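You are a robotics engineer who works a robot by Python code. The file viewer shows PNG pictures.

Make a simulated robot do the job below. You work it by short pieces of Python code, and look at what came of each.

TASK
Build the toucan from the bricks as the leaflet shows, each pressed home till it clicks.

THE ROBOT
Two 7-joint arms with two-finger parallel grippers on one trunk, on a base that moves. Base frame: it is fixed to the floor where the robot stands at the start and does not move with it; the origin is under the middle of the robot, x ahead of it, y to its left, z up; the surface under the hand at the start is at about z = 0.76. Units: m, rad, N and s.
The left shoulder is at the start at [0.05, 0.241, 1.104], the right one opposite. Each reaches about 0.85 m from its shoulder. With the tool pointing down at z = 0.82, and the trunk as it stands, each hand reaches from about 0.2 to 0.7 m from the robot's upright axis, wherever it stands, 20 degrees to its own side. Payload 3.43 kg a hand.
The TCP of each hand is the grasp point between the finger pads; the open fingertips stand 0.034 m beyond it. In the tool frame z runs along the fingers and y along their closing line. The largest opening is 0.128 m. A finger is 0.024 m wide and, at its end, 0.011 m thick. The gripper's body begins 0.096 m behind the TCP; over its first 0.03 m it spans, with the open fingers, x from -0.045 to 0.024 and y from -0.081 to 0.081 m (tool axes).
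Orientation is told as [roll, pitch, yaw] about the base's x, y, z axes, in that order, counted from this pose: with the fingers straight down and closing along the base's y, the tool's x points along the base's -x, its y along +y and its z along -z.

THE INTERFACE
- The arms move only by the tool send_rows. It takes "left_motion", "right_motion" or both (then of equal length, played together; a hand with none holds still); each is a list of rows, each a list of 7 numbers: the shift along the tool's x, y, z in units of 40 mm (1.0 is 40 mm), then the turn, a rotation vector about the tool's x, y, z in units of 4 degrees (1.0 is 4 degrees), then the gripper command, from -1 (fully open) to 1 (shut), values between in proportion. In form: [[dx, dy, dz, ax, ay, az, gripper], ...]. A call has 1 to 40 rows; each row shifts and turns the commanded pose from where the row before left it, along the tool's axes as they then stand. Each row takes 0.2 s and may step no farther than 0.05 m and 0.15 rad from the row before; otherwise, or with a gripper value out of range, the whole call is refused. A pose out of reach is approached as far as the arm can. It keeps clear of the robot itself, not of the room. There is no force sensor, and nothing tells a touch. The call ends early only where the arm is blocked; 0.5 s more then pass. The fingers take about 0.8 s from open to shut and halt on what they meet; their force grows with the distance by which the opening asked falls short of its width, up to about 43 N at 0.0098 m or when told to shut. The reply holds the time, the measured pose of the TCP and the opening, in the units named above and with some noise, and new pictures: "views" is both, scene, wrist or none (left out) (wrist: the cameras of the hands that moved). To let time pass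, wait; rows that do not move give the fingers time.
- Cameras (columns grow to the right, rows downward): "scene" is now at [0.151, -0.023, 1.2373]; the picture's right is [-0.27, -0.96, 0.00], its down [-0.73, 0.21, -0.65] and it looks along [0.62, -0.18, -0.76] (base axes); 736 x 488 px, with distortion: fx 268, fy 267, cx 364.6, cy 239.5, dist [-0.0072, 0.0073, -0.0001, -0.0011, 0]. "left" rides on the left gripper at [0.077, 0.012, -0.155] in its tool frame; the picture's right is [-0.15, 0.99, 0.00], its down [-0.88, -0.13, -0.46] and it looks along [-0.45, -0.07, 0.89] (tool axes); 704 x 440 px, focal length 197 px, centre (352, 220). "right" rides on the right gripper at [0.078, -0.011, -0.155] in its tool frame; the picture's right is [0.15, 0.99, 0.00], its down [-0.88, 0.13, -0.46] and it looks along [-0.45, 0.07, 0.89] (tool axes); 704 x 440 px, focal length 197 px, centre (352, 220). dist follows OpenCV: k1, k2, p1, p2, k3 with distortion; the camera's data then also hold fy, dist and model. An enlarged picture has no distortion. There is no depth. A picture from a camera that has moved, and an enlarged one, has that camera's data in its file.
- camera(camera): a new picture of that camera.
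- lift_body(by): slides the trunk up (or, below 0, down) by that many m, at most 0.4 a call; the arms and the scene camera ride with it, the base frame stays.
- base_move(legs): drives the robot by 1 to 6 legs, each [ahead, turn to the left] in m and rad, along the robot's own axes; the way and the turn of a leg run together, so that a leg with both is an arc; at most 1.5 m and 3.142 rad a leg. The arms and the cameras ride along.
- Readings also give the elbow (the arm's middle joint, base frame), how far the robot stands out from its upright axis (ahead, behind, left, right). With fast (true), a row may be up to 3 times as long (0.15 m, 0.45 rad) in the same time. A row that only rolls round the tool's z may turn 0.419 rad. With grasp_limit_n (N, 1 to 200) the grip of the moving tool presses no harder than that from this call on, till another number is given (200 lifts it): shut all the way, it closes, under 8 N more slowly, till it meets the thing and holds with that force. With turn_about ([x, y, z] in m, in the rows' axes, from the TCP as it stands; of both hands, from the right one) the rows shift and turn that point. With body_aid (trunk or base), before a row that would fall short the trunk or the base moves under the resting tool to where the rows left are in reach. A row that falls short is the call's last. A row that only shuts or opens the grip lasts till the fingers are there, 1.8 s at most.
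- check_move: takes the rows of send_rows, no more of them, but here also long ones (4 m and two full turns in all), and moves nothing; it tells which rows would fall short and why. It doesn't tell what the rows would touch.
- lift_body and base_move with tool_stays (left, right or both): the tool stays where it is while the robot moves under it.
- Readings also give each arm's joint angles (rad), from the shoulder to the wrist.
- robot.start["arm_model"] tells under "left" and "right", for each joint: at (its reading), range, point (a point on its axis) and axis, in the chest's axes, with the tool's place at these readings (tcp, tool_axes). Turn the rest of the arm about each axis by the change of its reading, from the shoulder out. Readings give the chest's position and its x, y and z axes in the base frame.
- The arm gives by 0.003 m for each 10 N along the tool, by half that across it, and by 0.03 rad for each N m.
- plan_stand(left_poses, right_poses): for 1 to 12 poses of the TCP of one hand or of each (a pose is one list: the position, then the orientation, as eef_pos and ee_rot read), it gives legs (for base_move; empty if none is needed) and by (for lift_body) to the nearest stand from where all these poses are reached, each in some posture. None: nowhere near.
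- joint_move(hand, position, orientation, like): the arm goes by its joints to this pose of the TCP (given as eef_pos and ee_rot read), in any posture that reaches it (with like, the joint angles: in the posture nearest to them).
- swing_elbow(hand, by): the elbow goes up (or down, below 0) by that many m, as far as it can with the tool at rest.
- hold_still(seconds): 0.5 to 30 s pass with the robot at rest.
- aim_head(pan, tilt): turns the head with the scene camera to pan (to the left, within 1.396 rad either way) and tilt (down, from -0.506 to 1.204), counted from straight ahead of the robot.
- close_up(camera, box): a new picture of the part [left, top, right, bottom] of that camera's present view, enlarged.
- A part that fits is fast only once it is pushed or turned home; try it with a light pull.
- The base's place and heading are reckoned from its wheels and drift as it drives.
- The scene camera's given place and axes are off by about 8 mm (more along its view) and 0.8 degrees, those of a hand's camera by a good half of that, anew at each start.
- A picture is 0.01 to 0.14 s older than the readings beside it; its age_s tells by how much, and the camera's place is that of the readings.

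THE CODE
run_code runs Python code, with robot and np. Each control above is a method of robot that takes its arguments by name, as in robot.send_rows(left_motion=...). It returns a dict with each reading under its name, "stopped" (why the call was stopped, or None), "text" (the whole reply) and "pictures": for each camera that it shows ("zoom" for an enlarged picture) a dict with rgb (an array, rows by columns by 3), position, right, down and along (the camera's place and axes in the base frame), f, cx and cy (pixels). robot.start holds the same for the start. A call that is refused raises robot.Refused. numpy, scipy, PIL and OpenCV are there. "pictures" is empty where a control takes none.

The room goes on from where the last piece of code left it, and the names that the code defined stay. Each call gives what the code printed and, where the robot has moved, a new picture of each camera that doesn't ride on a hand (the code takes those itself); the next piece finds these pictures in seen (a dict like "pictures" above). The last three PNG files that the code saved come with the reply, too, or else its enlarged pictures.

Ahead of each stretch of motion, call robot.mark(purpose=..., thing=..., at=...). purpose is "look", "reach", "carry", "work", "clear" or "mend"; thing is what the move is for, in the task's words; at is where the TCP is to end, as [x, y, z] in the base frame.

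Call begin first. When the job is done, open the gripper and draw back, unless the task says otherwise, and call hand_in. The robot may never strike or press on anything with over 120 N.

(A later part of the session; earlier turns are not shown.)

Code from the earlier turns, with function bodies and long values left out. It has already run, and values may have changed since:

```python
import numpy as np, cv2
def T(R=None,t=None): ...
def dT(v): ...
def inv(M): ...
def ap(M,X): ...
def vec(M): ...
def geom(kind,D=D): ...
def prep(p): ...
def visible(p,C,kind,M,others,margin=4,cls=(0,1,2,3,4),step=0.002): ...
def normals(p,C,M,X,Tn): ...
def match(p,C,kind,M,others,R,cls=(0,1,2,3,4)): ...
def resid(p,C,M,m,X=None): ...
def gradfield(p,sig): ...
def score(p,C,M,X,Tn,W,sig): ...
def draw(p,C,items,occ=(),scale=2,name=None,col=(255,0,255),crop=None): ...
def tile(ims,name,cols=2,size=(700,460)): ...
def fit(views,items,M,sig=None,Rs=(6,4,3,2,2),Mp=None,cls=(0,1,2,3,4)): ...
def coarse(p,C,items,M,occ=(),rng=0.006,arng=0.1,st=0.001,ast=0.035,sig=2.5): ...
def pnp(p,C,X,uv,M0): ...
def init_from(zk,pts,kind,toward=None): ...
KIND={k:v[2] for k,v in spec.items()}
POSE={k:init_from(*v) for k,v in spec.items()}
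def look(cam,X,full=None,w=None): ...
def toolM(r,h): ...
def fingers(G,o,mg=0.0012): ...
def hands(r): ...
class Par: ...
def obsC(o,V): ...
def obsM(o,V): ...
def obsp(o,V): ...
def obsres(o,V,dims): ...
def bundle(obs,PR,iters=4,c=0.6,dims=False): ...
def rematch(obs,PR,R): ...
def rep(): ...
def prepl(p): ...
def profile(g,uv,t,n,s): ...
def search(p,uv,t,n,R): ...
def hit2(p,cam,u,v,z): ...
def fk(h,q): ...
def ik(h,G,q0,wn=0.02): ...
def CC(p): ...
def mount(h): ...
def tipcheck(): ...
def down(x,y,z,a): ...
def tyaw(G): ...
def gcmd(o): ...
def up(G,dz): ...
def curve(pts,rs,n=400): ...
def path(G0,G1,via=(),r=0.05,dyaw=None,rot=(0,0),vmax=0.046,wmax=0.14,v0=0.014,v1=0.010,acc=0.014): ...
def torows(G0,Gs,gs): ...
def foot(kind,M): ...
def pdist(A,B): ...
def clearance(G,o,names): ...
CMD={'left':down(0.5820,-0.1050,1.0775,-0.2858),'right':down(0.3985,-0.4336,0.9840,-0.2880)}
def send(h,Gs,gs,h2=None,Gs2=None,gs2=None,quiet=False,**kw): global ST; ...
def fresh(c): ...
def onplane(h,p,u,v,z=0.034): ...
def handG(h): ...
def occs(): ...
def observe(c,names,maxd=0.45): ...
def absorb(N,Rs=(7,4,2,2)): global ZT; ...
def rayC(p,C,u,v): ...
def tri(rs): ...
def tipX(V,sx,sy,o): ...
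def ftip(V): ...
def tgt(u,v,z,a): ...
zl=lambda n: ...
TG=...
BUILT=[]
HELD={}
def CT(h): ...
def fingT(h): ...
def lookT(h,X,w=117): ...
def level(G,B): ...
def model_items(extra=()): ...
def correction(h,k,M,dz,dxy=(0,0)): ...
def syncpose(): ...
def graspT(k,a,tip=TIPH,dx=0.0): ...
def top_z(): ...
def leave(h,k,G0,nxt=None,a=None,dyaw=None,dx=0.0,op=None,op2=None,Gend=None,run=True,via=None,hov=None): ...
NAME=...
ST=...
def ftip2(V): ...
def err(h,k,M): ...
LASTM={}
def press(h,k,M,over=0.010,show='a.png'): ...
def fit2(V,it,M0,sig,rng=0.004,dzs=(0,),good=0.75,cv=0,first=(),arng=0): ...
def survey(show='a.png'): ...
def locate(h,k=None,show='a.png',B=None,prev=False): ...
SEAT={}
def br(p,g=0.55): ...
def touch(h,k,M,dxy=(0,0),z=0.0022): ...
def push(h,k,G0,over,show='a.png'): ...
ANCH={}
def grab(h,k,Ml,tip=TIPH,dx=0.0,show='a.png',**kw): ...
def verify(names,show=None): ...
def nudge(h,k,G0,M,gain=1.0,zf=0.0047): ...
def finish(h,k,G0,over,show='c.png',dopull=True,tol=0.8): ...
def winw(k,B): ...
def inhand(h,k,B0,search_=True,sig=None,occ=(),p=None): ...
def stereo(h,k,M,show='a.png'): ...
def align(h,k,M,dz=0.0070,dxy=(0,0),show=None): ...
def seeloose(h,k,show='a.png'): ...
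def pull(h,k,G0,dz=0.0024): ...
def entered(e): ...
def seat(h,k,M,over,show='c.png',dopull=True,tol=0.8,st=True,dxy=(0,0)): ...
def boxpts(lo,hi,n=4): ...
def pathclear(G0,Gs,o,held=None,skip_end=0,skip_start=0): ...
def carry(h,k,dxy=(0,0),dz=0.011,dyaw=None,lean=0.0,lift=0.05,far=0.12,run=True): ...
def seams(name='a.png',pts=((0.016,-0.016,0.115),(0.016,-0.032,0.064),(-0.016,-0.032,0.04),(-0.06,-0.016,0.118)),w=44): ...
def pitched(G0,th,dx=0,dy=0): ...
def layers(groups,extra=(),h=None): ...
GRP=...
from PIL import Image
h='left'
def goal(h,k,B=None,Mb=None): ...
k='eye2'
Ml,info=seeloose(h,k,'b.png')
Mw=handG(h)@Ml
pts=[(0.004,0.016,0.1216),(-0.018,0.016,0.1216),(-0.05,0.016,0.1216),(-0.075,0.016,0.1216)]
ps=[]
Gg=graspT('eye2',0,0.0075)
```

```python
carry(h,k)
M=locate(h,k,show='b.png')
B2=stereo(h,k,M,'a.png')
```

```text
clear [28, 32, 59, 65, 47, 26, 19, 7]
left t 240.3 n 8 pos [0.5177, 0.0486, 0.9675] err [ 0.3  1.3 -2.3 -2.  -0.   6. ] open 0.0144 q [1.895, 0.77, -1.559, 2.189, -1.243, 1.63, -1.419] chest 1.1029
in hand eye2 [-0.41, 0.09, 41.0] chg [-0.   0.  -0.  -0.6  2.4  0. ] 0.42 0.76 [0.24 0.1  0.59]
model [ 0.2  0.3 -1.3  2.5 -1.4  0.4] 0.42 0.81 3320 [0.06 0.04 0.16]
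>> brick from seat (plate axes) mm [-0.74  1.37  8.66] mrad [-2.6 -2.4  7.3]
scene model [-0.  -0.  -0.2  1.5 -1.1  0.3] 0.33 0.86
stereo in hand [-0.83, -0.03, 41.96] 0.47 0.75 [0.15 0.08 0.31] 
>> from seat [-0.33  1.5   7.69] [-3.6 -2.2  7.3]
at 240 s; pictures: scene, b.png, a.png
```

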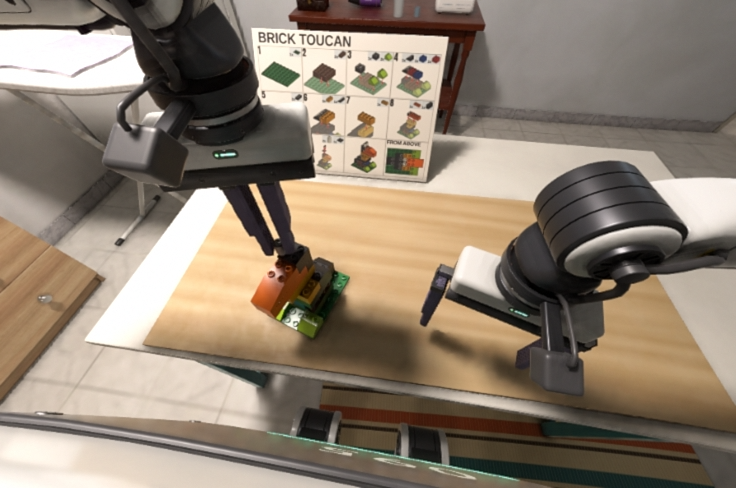

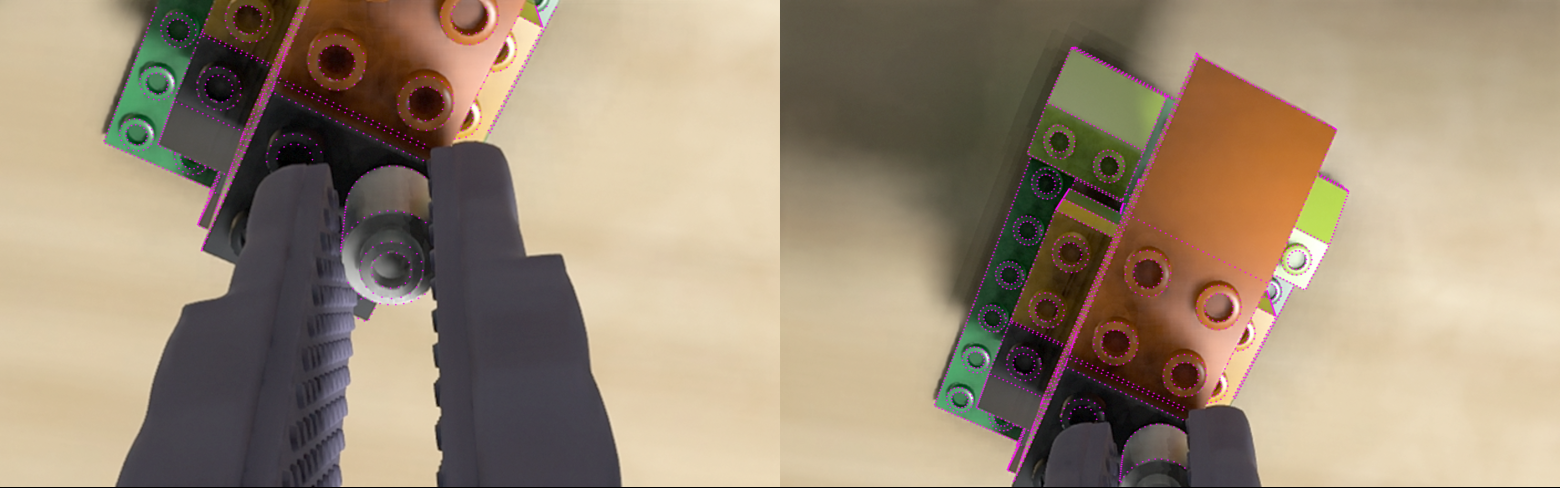

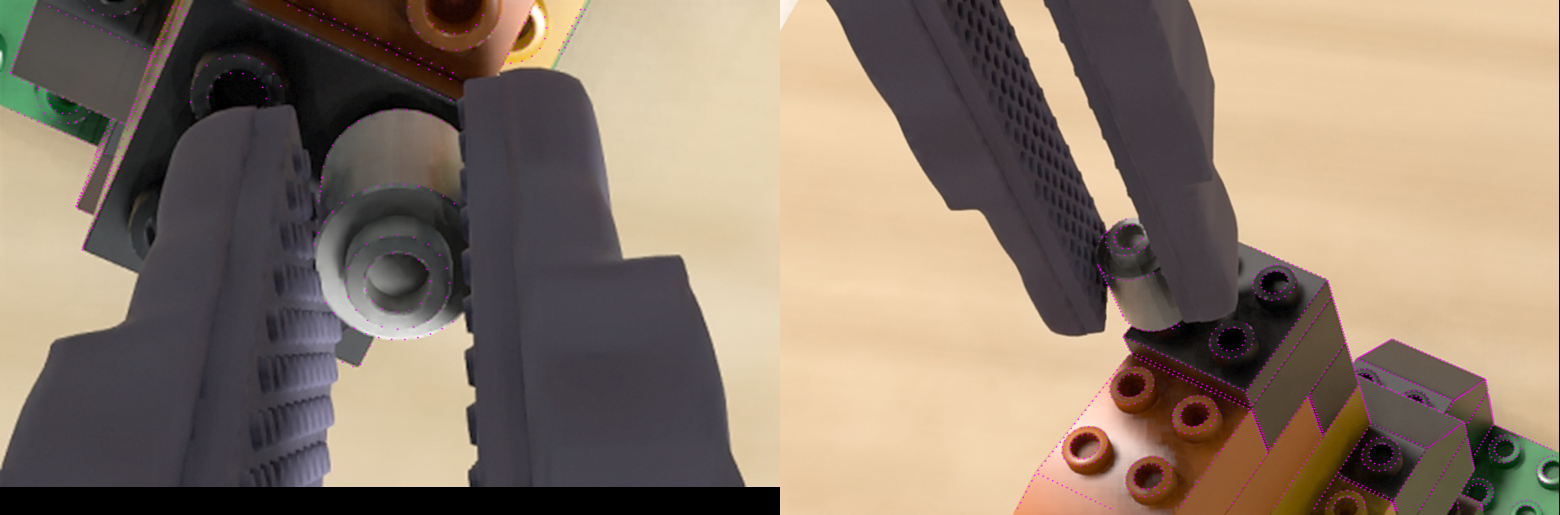

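```python
M=align(h,k,M,dz=0.0068,show=None);SEAT['M']=M
B2=stereo(h,k,M,'a.png')
```

```text
left t 240.8 n 1 pos [0.5184, 0.0451, 0.966] err [ 1.1 -0.6 -1.9  0.   0.   6. ] open 0.0144 q [1.892, 0.763, -1.56, 2.183, -1.246, 1.628, -1.417] chest 1.1029
in hand eye2 [-0.42, 0.08, 41.03] chg [ 0.  -0.  -0.  -0.3 -0.   0. ] 0.38 0.77 [0.24 0.1  0.6 ]
model [ 0.8 -0.6 -0.5  2.2 -0.2  0.7] 0.4 0.82 3228 [0.06 0.04 0.16]
>> brick from seat (plate axes) mm [1.28 0.08 7.79] mrad [-2.4 -2.1  7.9]
scene model [-0.  -0.  -0.   1.6 -0.8  0.2] 0.33 0.85
stereo in hand [-0.81, -0.02, 41.95] 0.46 0.8 [0.15 0.08 0.31] 
>> from seat [1.66 0.21 6.86] [-2.8 -1.4  7.9]
at 241 s; pictures: scene, a.png
```

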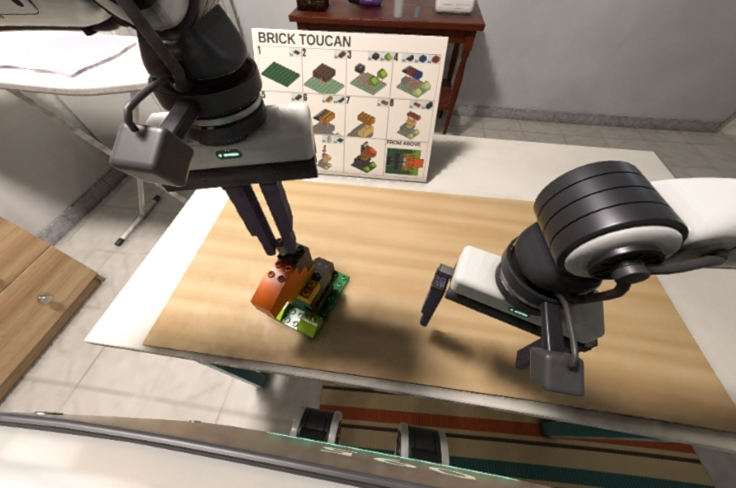

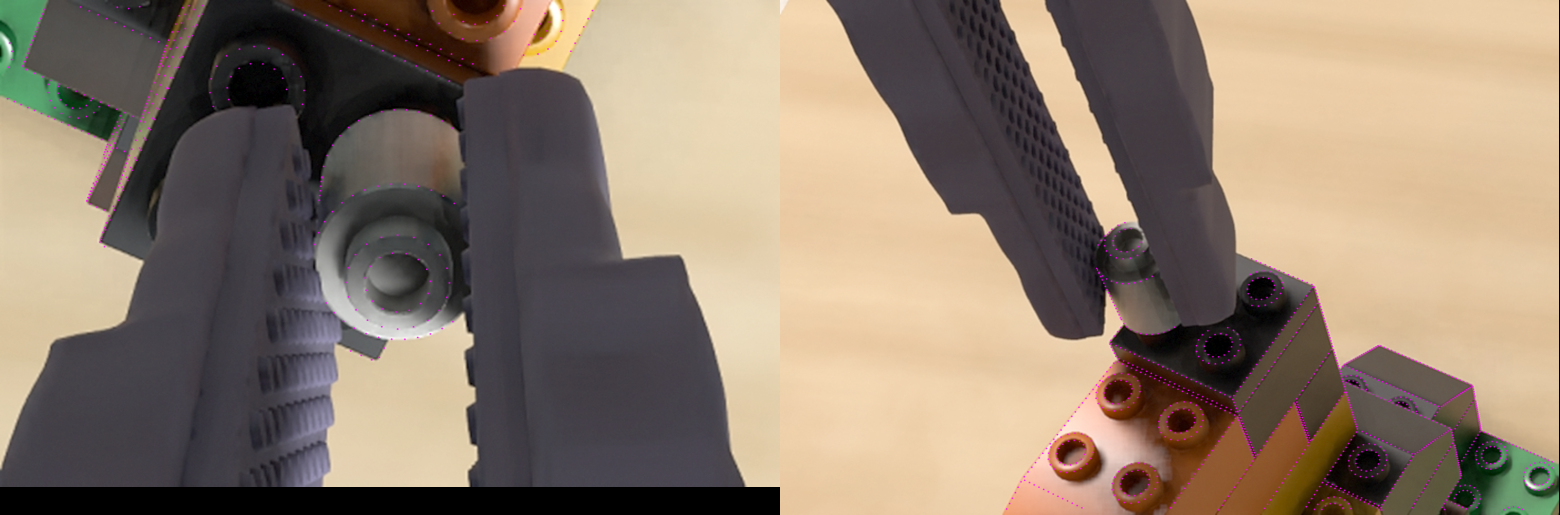

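```python
def blend(A,B,w=0.5): return A@dT(vec(inv(A)@B)*w)
HELD[h]=blend(HELD[h],B2,0.5);print(err(h,k,M)[0])
G0,M=touch(h,k,M,z=0.0028);SEAT['G0']=G0;SEAT['M']=M
B3=stereo(h,k,M,'a.png')
```

```text
[1.46984574 0.14326375 7.32697613]
left t 241.7 n 3 pos [0.5166, 0.0465, 0.9629] err [ 0.6  0.1 -0.7  0.   0.   6. ] open 0.0144 q [1.888, 0.764, -1.562, 2.19, -1.251, 1.623, -1.412] chest 1.1029
in hand eye2 [-0.42, 0.07, 41.02] chg [-0.2  0.   0.5  0.1 -0.6 -0. ] 0.41 0.78 [0.25 0.1  0.6 ]
model [ 0.6 -0.1 -1.5  1.9 -1.2 -0.3] 0.4 0.82 3169 [0.06 0.04 0.17]
>> brick from seat (plate axes) mm [-0.21 -0.59  5.63] mrad [-2.4 -2.7  7.6]
scene model [-0.  -0.1 -0.1  1.6 -1.   0. ] 0.33 0.85
stereo in hand [-0.77, -0.02, 41.84] 0.52 0.8 [0.16 0.08 0.33] 
>> from seat [ 0.14 -0.48  4.81] [-3.  -1.9  7.5]
at 242 s; pictures: scene, a.png
```

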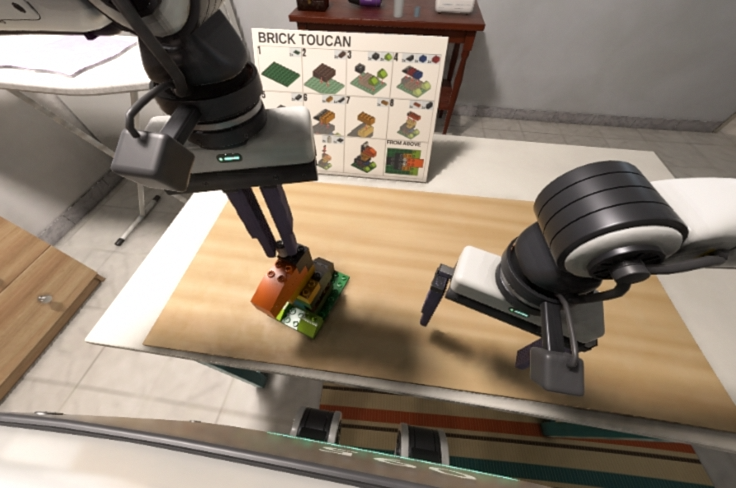

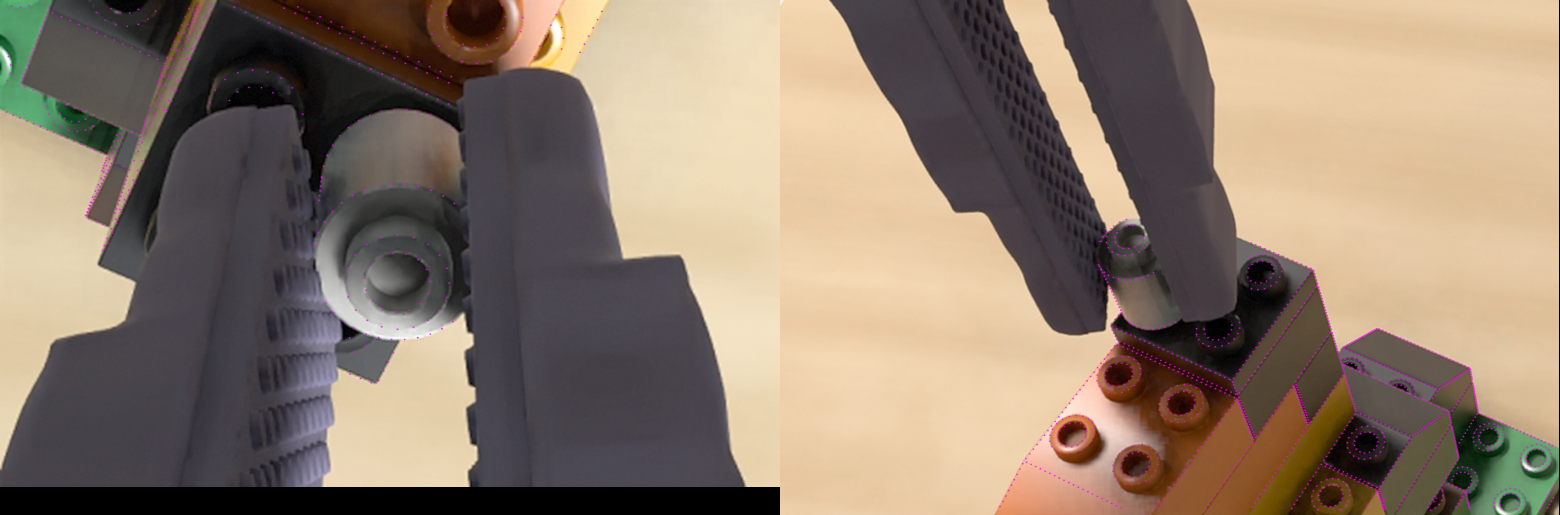

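```python
HELD[h]=blend(HELD[h],B3,0.7);e,a=err(h,k,M);print(e)
Rb=POSE['base'][:3,:3]
G0=G0.copy();G0[:3,3]+=Rb@np.array([-e[0],-e[1],0])/1000;SEAT['G0']=G0
robot.mark(purpose='work',thing=NAME[k],at=[float(x) for x in G0[:3,3]])
send(h,[up(G0,0.003),up(G0,0.0008)],1.0,nocheck=True);fresh(h)
M=locate(h,k,show=None,prev=True);B3=stereo(h,k,M,'a.png')
```

```text
[ 0.03541063 -0.5137369   5.05229447]
left t 242.3 n 2 pos [0.5172, 0.0488, 0.9634] err [ 1.   2.   1.8 -2.  -2.   6. ] open 0.0144 q [1.887, 0.768, -1.562, 2.19, -1.253, 1.625, -1.415] chest 1.103
in hand eye2 [-0.41, 0.07, 41.01] chg [-0.3  0.1  0.6 -0.4 -0.8  0. ] 0.4 0.81 [0.24 0.1  0.6 ]
model [-0.2  0.3 -0.7  3.5 -1.6  0.9] 0.4 0.81 3212 [0.06 0.04 0.17]
>> brick from seat (plate axes) mm [0.16 0.59 5.48] mrad [-3.4 -3.9  7.4]
scene model [-0.1  0.  -0.2  1.5 -0.9  0.4] 0.32 0.85
stereo in hand [-0.85, -0.05, 42.04] 0.45 0.75 [0.15 0.08 0.31] 
>> from seat [0.59 0.73 4.45] [-3.9 -3.1  7.4]
at 242 s; pictures: scene, a.png
```

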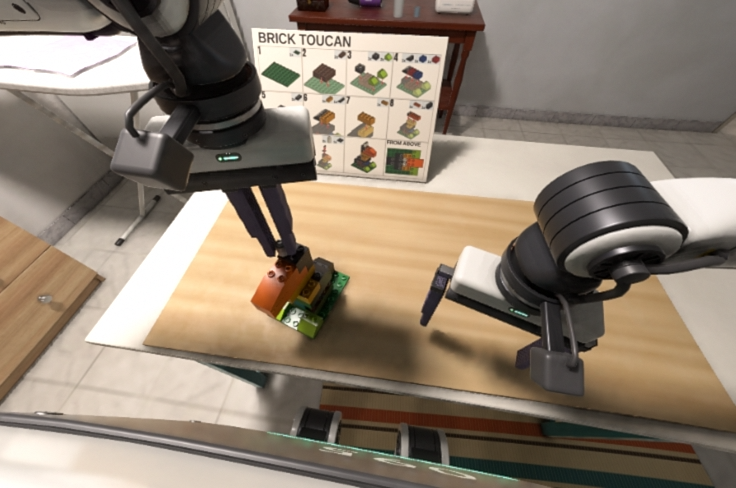

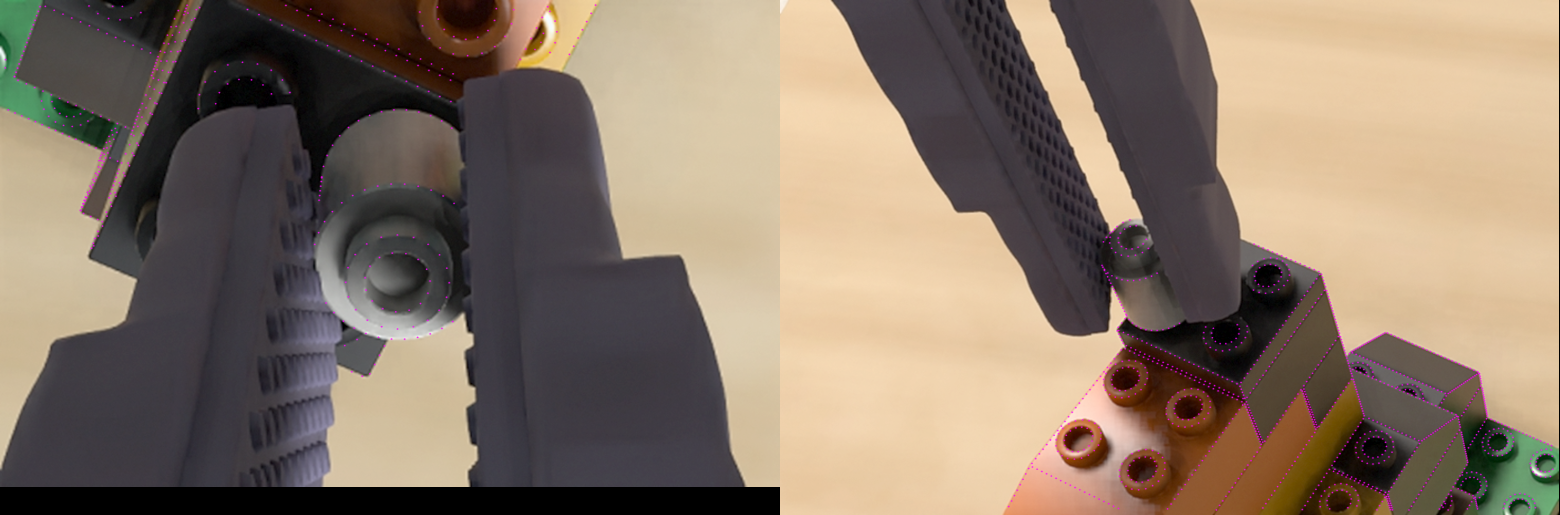

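```python
HELD[h]=B3;ANCH[h]=B3;e,a=err(h,k,M);print(e)
G0=G0.copy();G0[:3,3]+=Rb@np.array([-e[0],-e[1],0])/1000;SEAT['G0']=G0
robot.mark(purpose='work',thing=NAME[k],at=[float(x) for x in G0[:3,3]])
send(h,[up(G0,0.0012),up(G0,0.0008)],1.0,nocheck=True);fresh(h)
M=locate(h,k,show=None,prev=True);B3=stereo(h,k,M,'a.png')
```

```text
[0.59020609 0.73218545 4.45018984]
left t 242.9 n 2 pos [0.5171, 0.0488, 0.9634] err [ 1.8  2.2  1.8  0.  -4.   7. ] open 0.0144 q [1.887, 0.768, -1.56, 2.192, -1.255, 1.625, -1.414] chest 1.1029
in hand eye2 [-0.46, 0.05, 41.1] chg [-0.4  0.1  0.9 -0.8 -1.5  0. ] 0.39 0.78 [0.24 0.1  0.59]
model [-0.1  0.3 -0.7  3.9 -2.7  0.2] 0.41 0.81 3219 [0.06 0.04 0.17]
>> brick from seat (plate axes) mm [0.22 0.62 5.37] mrad [-2.7 -5.   8.3]
scene model [ 0.1  0.  -0.3  1.9 -1.   0.3] 0.33 0.85
stereo in hand [-0.82, -0.04, 41.95] 0.48 0.78 [0.16 0.08 0.34] 
>> from seat [0.57 0.74 4.52] [-3.2 -3.8  8.3]
at 243 s; pictures: scene, a.png
```

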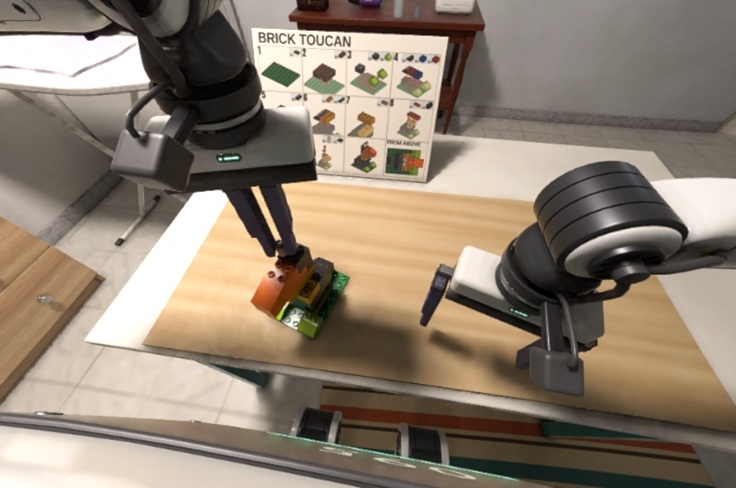

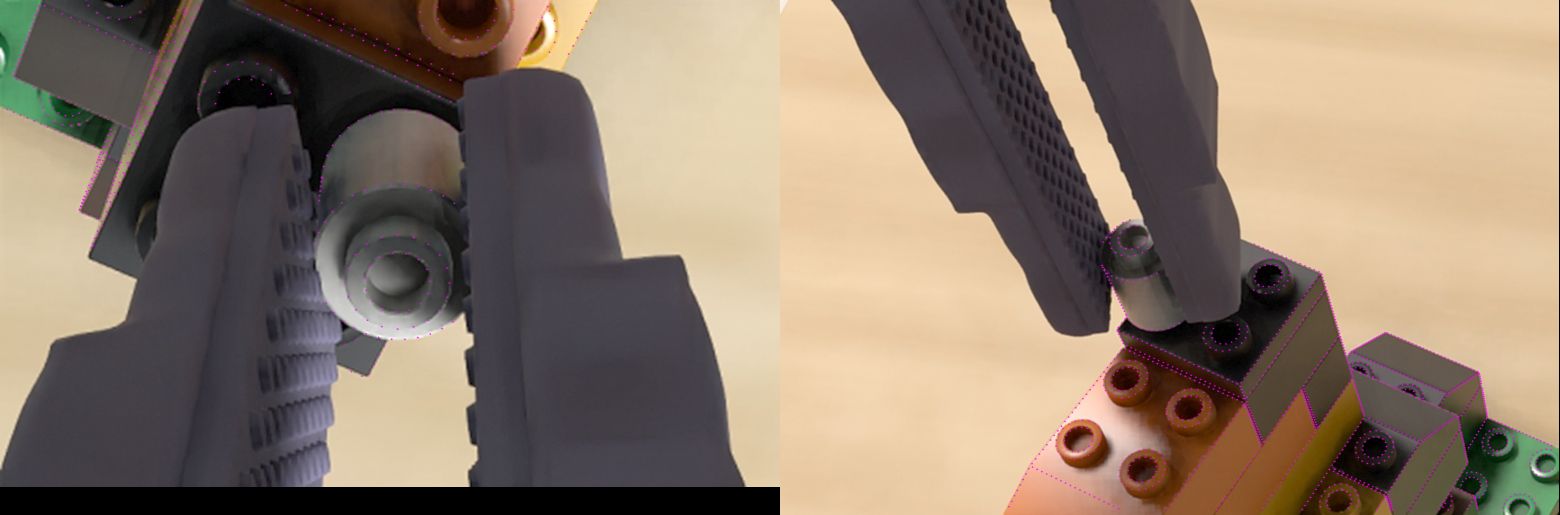

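```python
robot.mark(purpose='work',thing=NAME[k],at=[float(x) for x in G0[:3,3]])
send(h,[up(G0,0.0042),up(G0,0.0034),up(G0,0.0012)],1.0,nocheck=True);fresh(h)
M=locate(h,k,show=None,prev=True);B3=stereo(h,k,M,'a.png')
```

```text
left t 243.8 n 3 pos [0.5162, 0.0471, 0.9626] err [ 0.9  0.5  0.6 -1.  -1.   8. ] open 0.0144 q [1.885, 0.768, -1.56, 2.194, -1.255, 1.623, -1.412] chest 1.1029
in hand eye2 [-0.39, 0.06, 40.93] chg [-0.1  0.   0.2 -0.2 -0.3  0. ] 0.39 0.79 [0.24 0.09 0.59]
model [-1.  -0.8 -0.5  1.6  0.3 -0.5] 0.4 0.82 3170 [0.06 0.04 0.16]
>> brick from seat (plate axes) mm [-0.64 -0.24  4.85] mrad [-3.4 -4.5  7.7]
scene model [-0.1  0.2 -0.1  1.6 -1.1 -0.1] 0.33 0.85
stereo in hand [-0.76, -0.03, 41.8] 0.59 0.71 [0.17 0.09 0.37] 
>> from seat [-0.29 -0.11  3.98] [-3.6 -3.4  7.7]
at 244 s; pictures: scene, a.png
```

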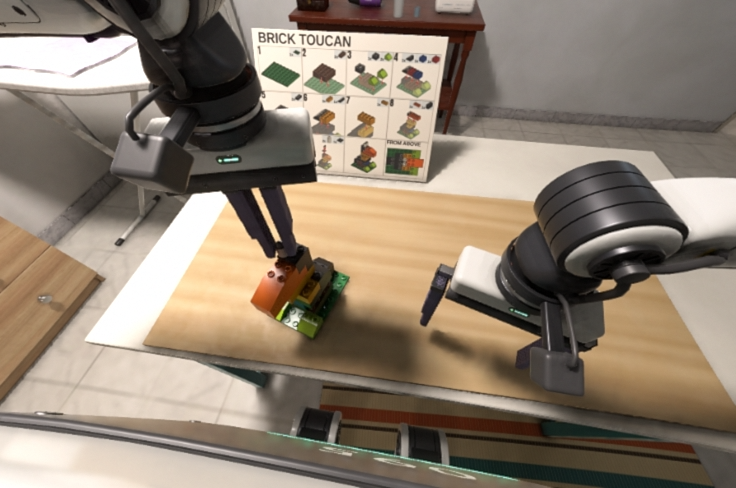

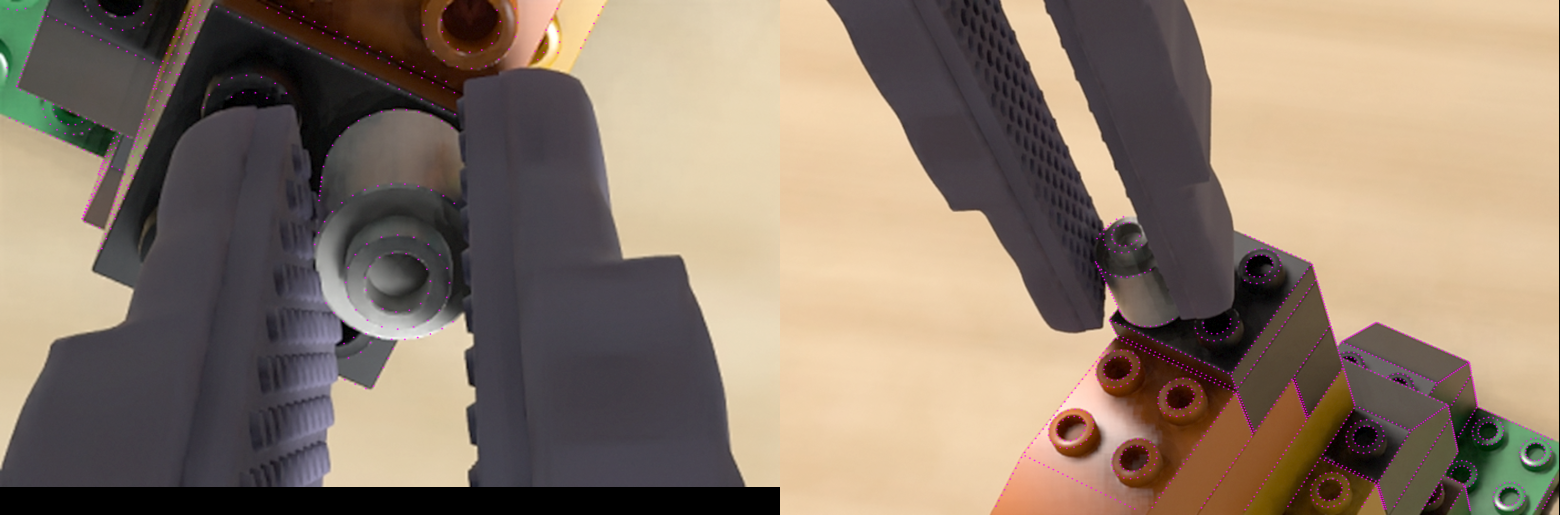

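```python
G0=up(G0,-0.0018);G0[:3,3]+=Rb@np.array([0.0002,0.0001,0]);SEAT['G0']=G0
M=push(h,k,G0,0.0045,'b.png');SEAT['M']=M
B3=stereo(h,k,M,'a.png')
```

```text
left t 244.3 n 2 pos [0.5165, 0.0475, 0.9582] err [ 1.   1.   3.7 -1.  -3.   7. ] open 0.0144 q [1.876, 0.768, -1.564, 2.199, -1.267, 1.618, -1.408] chest 1.1038
in hand eye2 [-0.4, 0.09, 40.95] chg [ 0.   0.  -0.   0.9  0.1 -0. ] 0.43 0.77 [0.25 0.1  0.61]
model [-1.3  0.7 -0.4  4.  -0.6 -1.1] 0.39 0.82 3091 [0.06 0.04 0.16]
>> brick from seat (plate axes) mm [-0.66 -0.26  1.39] mrad [-0.9 -5.9  8.4]
scene model [-0.2  0.1  0.   1.8 -1.2 -0.2] 0.32 0.85
stereo in hand [-0.7, 0.02, 41.62] 0.53 0.72 [0.17 0.08 0.38] 
>> from seat [-0.37 -0.15  0.72] [-1.  -5.2  8.4]
at 244 s; pictures: scene, b.png, a.png
```

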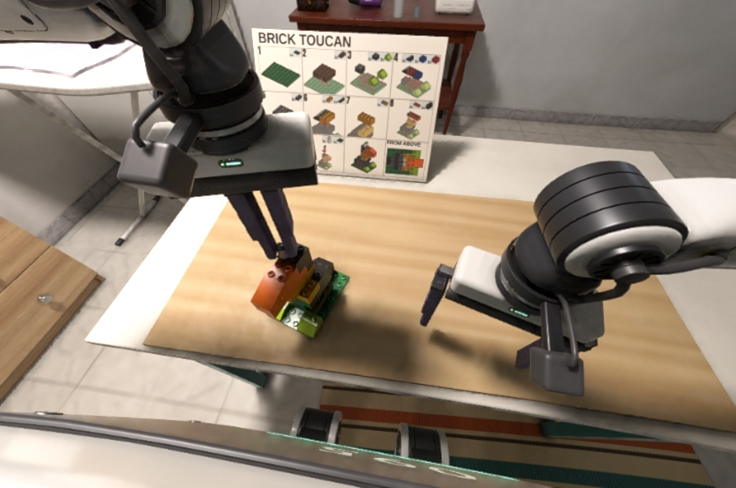

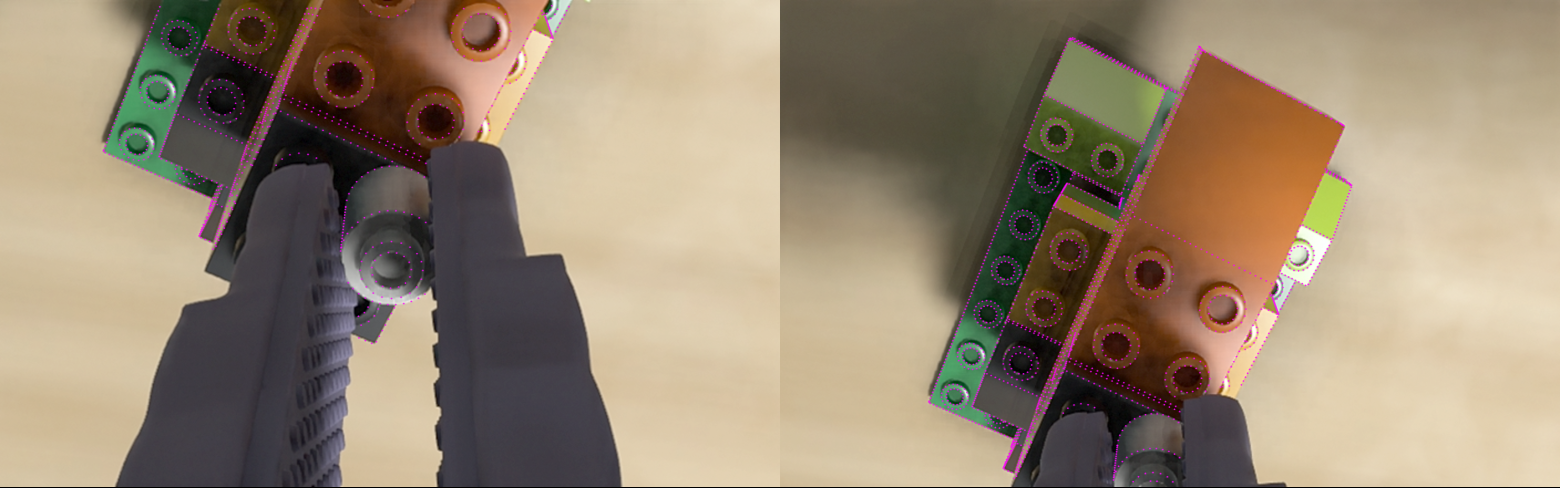

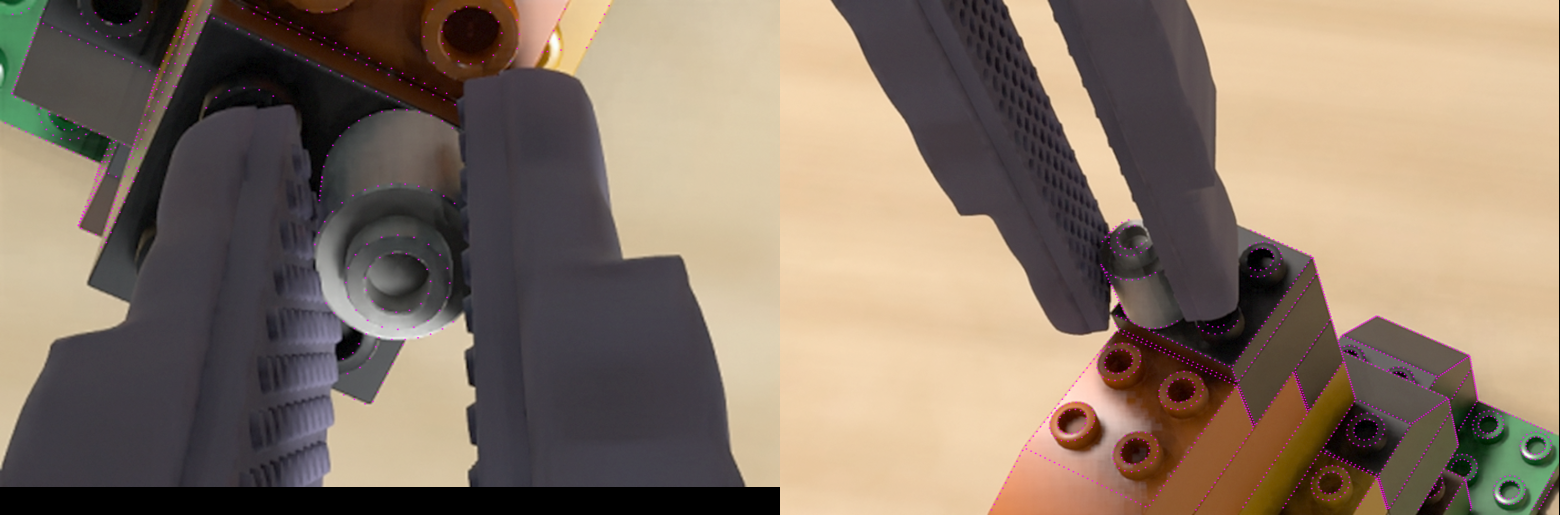

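```python
fresh('scene');fresh('left')
X=ap(POSE['base'],np.array([-0.010,0.005,0.149]))
tile([br(look('scene',X,w=40),.55),br(lookT(h,ap(HELD[h],np.array([0,0,0.002]))+[0.005,0,0],w=40),.55)],'a.png',2,(780,500))
for i in range(3):
    fresh(h);M=locate(h,k,show=None,prev=True)
```

```text
in hand eye2 [-0.41, 0.08, 40.97] chg [ 0.  -0.  -0.   0.3 -0.2 -0. ] 0.43 0.78 [0.25 0.1  0.61]
model [-1.2  0.7 -0.4  4.3 -0.7 -1.4] 0.39 0.82 3085 [0.06 0.04 0.16]
>> brick from seat (plate axes) mm [-0.64 -0.24  1.35] mrad [-0.9 -5.8  8.6]
in hand eye2 [-0.42, 0.08, 40.98] chg [ 0.  -0.  -0.   0.  -0.1 -0. ] 0.4 0.77 [0.25 0.1  0.61]
model [-1.2  0.7 -0.4  4.3 -0.7 -1.4] 0.4 0.83 3084 [0.06 0.04 0.16]
>> brick from seat (plate axes) mm [-0.64 -0.23  1.35] mrad [-0.8 -5.8  8.6]
in hand eye2 [-0.41, 0.08, 40.96] chg [-0.  -0.   0.  -0.5  0.4  0. ] 0.43 0.77 [0.25 0.1  0.61]
model [-1.2  0.7 -0.4  4.3 -0.7 -1.4] 0.39 0.82 3092 [0.06 0.04 0.16]
>> brick from seat (plate axes) mm [-0.65 -0.24  1.34] mrad [-1.5 -5.8  8.6]
at 244 s; pictures: a.png
```

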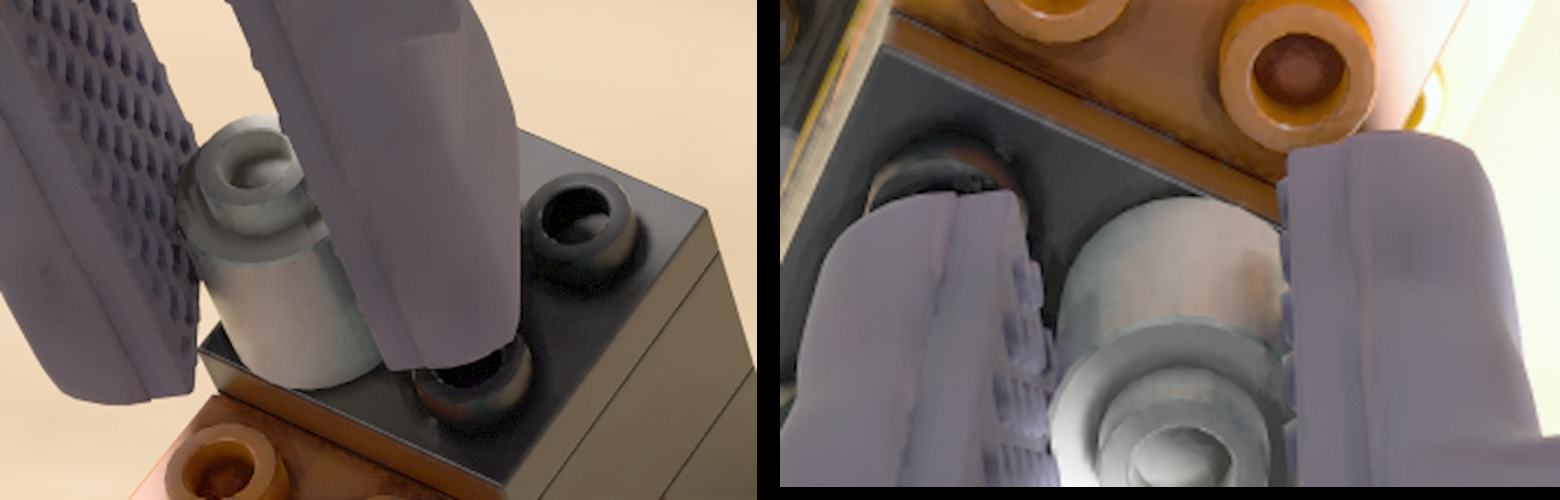

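```python
print(G0[2,3])
ok=pull(h,k,G0,dz=0.0019);print(ok,ST['left_eef_pos'],ST['chest position'])
B3=stereo(h,k,LASTM[h],'a.png')
```

```text
0.9590120208604793
in hand eye2 [-0.4, 0.08, 40.93] chg [-0.   0.   0.   0.2 -0.1 -0. ] 0.43 0.79 [0.25 0.1  0.6 ]
model [-1.3  0.7  1.4  5.4  1.5 -0.4] 0.4 0.82 3121 [0.06 0.04 0.16]
>> brick from seat (plate axes) mm [-0.65 -0.25  1.45] mrad [-4.7 -4.6  8.4]
hand rose 2.4 gap grew 0.1
True [0.5156, 0.0489, 0.9606] [0.1534, 0.0003, 1.1022]
scene model [-1.4  0.4  0.3  4.5  1.  -1.2] 0.33 0.85
stereo in hand [-0.69, 0.01, 41.61] 0.56 0.71 [0.17 0.08 0.38] 
>> from seat [-0.36 -0.15  0.77] [-5.1 -3.9  8.4]
at 245 s; pictures: scene, a.png
```

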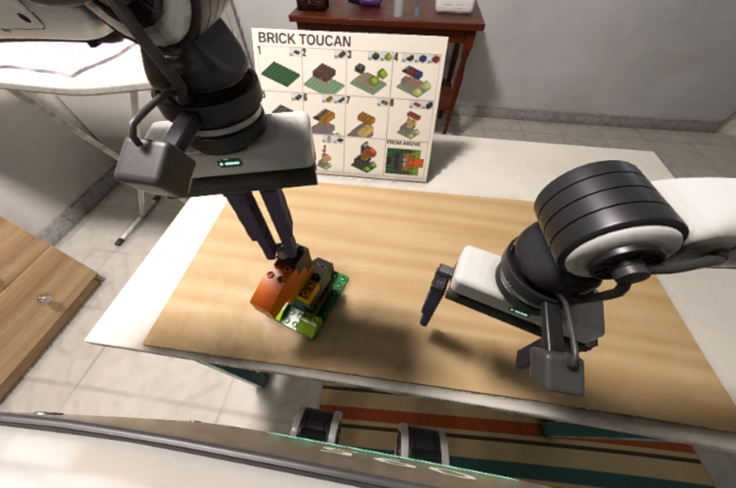

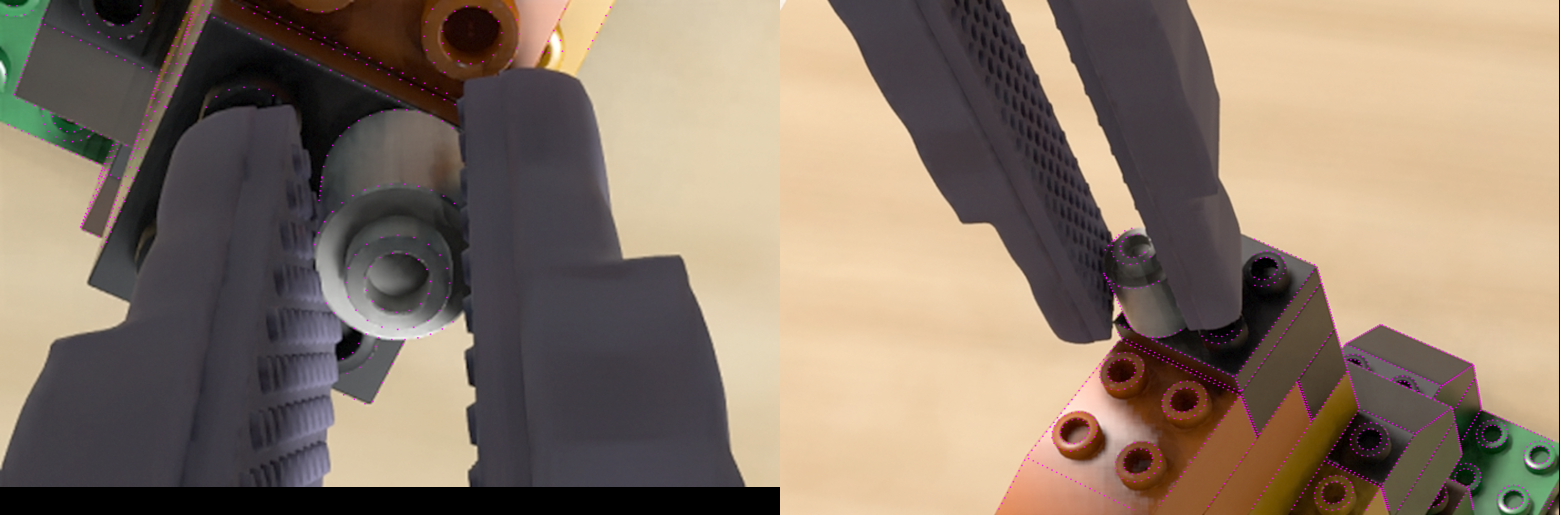

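```python
g=geom(KIND['beak']);print([getattr(x,'shape',x) if not isinstance(x,(list,tuple)) else ('len',len(x)) for x in g])
for x in g[:2]:
    try:
        P=np.array(x[0] if isinstance(x,(list,tuple)) and np.ndim(x[0])==2 else x);print(P.shape)
    except Exception as e: print('e',e)
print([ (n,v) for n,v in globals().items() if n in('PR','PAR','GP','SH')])
print(np.round(TG['beak'],3))
```

```text
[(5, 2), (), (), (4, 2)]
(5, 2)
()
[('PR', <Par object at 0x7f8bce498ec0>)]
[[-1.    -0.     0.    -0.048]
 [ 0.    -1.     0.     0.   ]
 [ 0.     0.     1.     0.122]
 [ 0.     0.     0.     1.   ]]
at 245 s; pictures: none, as the robot has not moved
```

```python
print(np.round(g[0]*1000,1),g[1],g[2],np.round(g[3]*1000,1))
prof=g[0]
def slopez(xl):   # height of the beak's top at the model's local x
    xb=-(xl+0.048);top=prof[prof[:,1]>0.001];top=top[np.argsort(top[:,0])]
    return 0.1216+np.interp(xb,top[:,0],top[:,1])
print([(u,round(slopez(-(u-4)*0.016)*1000,1)) for u in(6,7,7.3,7.55,7.8,8,8.9)])
Gd=up(G0,-0.0016)
Mb=POSE['base']@T(t=[-0.0007,0.0002,0])
xc=-(7.55-4)*0.016
pc=ap(Mb,np.array([xc-0.013,0.003,slopez(xc)+0.034+0.005]));Gh=down(*pc,0.0)
p0=Gd[:3,3]
Gs=path(Gd,Gh,via=[[p0[0]-0.012,p0[1],p0[2]+0.026],[pc[0],pc[1],p0[2]+0.02]],r=[0.018,0.02],v1=0.008)
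if k not in BUILT: BUILT.append(k)
print(np.round(pc,4),[np.round(ap(inv(POSE['base']),G[:3,3])*1000).tolist() for G in Gs])
print(pathclear(Gd,Gs,0.028),pathclear(Gd,Gs,0.0))
print(robot.check_move(left_motion=torows(CMD[h],[Gd]+Gs+[up(Gh,-0.016)],[1.0]*(len(Gs)+2)))['text'])
```

```text
[[-31.7   0. ]
 [ 31.7   0. ]
 [ 31.7   6.7]
 [  0.   18.8]
 [-31.7  18.8]] 0.0157017727234334 0.018806964568842004 [[-24.  -8.]
 [-24.   8.]
 [ -8.  -8.]
 [ -8.   8.]]
[(6, np.float64(140.4)), (7, np.float64(140.4)), (7.3, np.float64(138.6)), (7.55, np.float64(137.0)), (7.8, np.float64(135.5)), (8, np.float64(134.3)), (8.9, np.float64(128.8))]
[0.4632 0.078  0.9466] [[-15.0, 2.0, 201.0], [-36.0, 1.0, 211.0], [-63.0, 3.0, 204.0], [-70.0, 3.0, 187.0], [-70.0, 3.0, 176.0]]
[5, 2, 14, 8, 0] [0, 0, 14, 8, 0]
every row is in reach
at 245 s; pictures: scene
```

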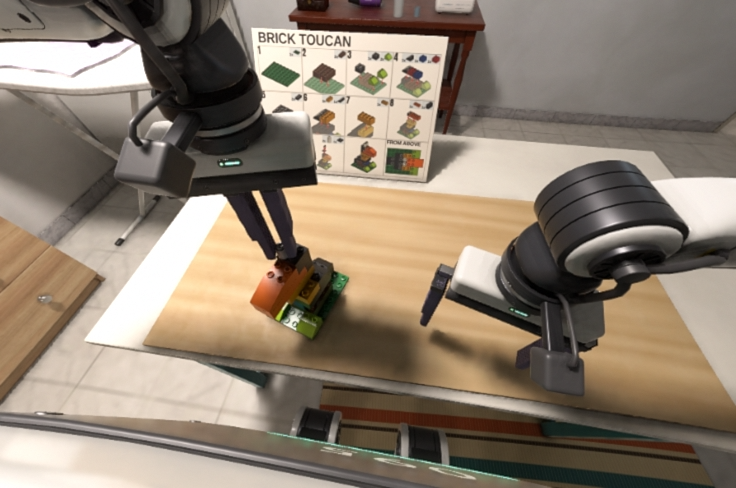

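```python
Gs=path(Gd,Gh,via=[[p0[0]-0.006,p0[1],p0[2]+0.032],[pc[0],pc[1],p0[2]+0.024]],r=[0.016,0.02],v1=0.008)
c=pathclear(Gd,Gs,0.030);print([np.round(ap(inv(POSE['base']),G[:3,3])*1000).tolist() for G in Gs],c)
g1=gcmd(0.030)
gs=[g1 if ap(inv(POSE['base']),G[:3,3])[0]>-0.045 else 1.0 for G in Gs];print(gs)
assert min(c[:3])>=4
robot.mark(purpose='clear',thing=NAME[k],at=[float(x) for x in Gd[:3,3]])
send(h,[Gd,Gd],[1.0,g1],nocheck=True)
robot.mark(purpose='mend',thing=NAME['beak'],at=[float(x) for x in Gh[:3,3]])
send(h,Gs,gs);verify(['eye2','kplate','beak'],'a.png')
fresh('left');M=locate(h,None,show='b.png')
```

```text
[[-12.0, 4.0, 204.0], [-33.0, 3.0, 216.0], [-64.0, 3.0, 208.0], [-70.0, 3.0, 188.0], [-70.0, 3.0, 176.0]] [6, 6, 14, 9, 0]
[0.53125, 0.53125, 1.0, 1.0, 1.0]
left t 246.1 n 2 pos [0.5166, 0.0477, 0.9577] err [1.1 1.2 0.3 3.  1.  9. ] open 0.0302 q [1.871, 0.768, -1.566, 2.201, -1.269, 1.618, -1.408] chest 1.1023
left t 247.6 n 5 pos [0.4644, 0.0796, 0.9458] err [ 1.2  1.6 -0.8  1.   1.   9. ] open 0.0004 q [1.876, 0.864, -1.546, 2.431, -1.248, 1.587, -1.276] chest 1.1033
model moved [-0.8  0.2 -0.3  0.4 -0.4 -1. ] 0.3 0.87
model at [0.5195 0.0368 0.7703] -33.73
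heights {'eye2': (np.float64(-0.32), 0.91), 'kplate': (np.float64(-0.14), 0.84), 'beak': (np.float64(0.04), 0.87)}
model [-0.5 -0.6 -1.1  1.   0.1 -2.4] 0.34 0.87 3377 [0.07 0.03 0.15]
at 248 s; pictures: scene, a.png, b.png
```

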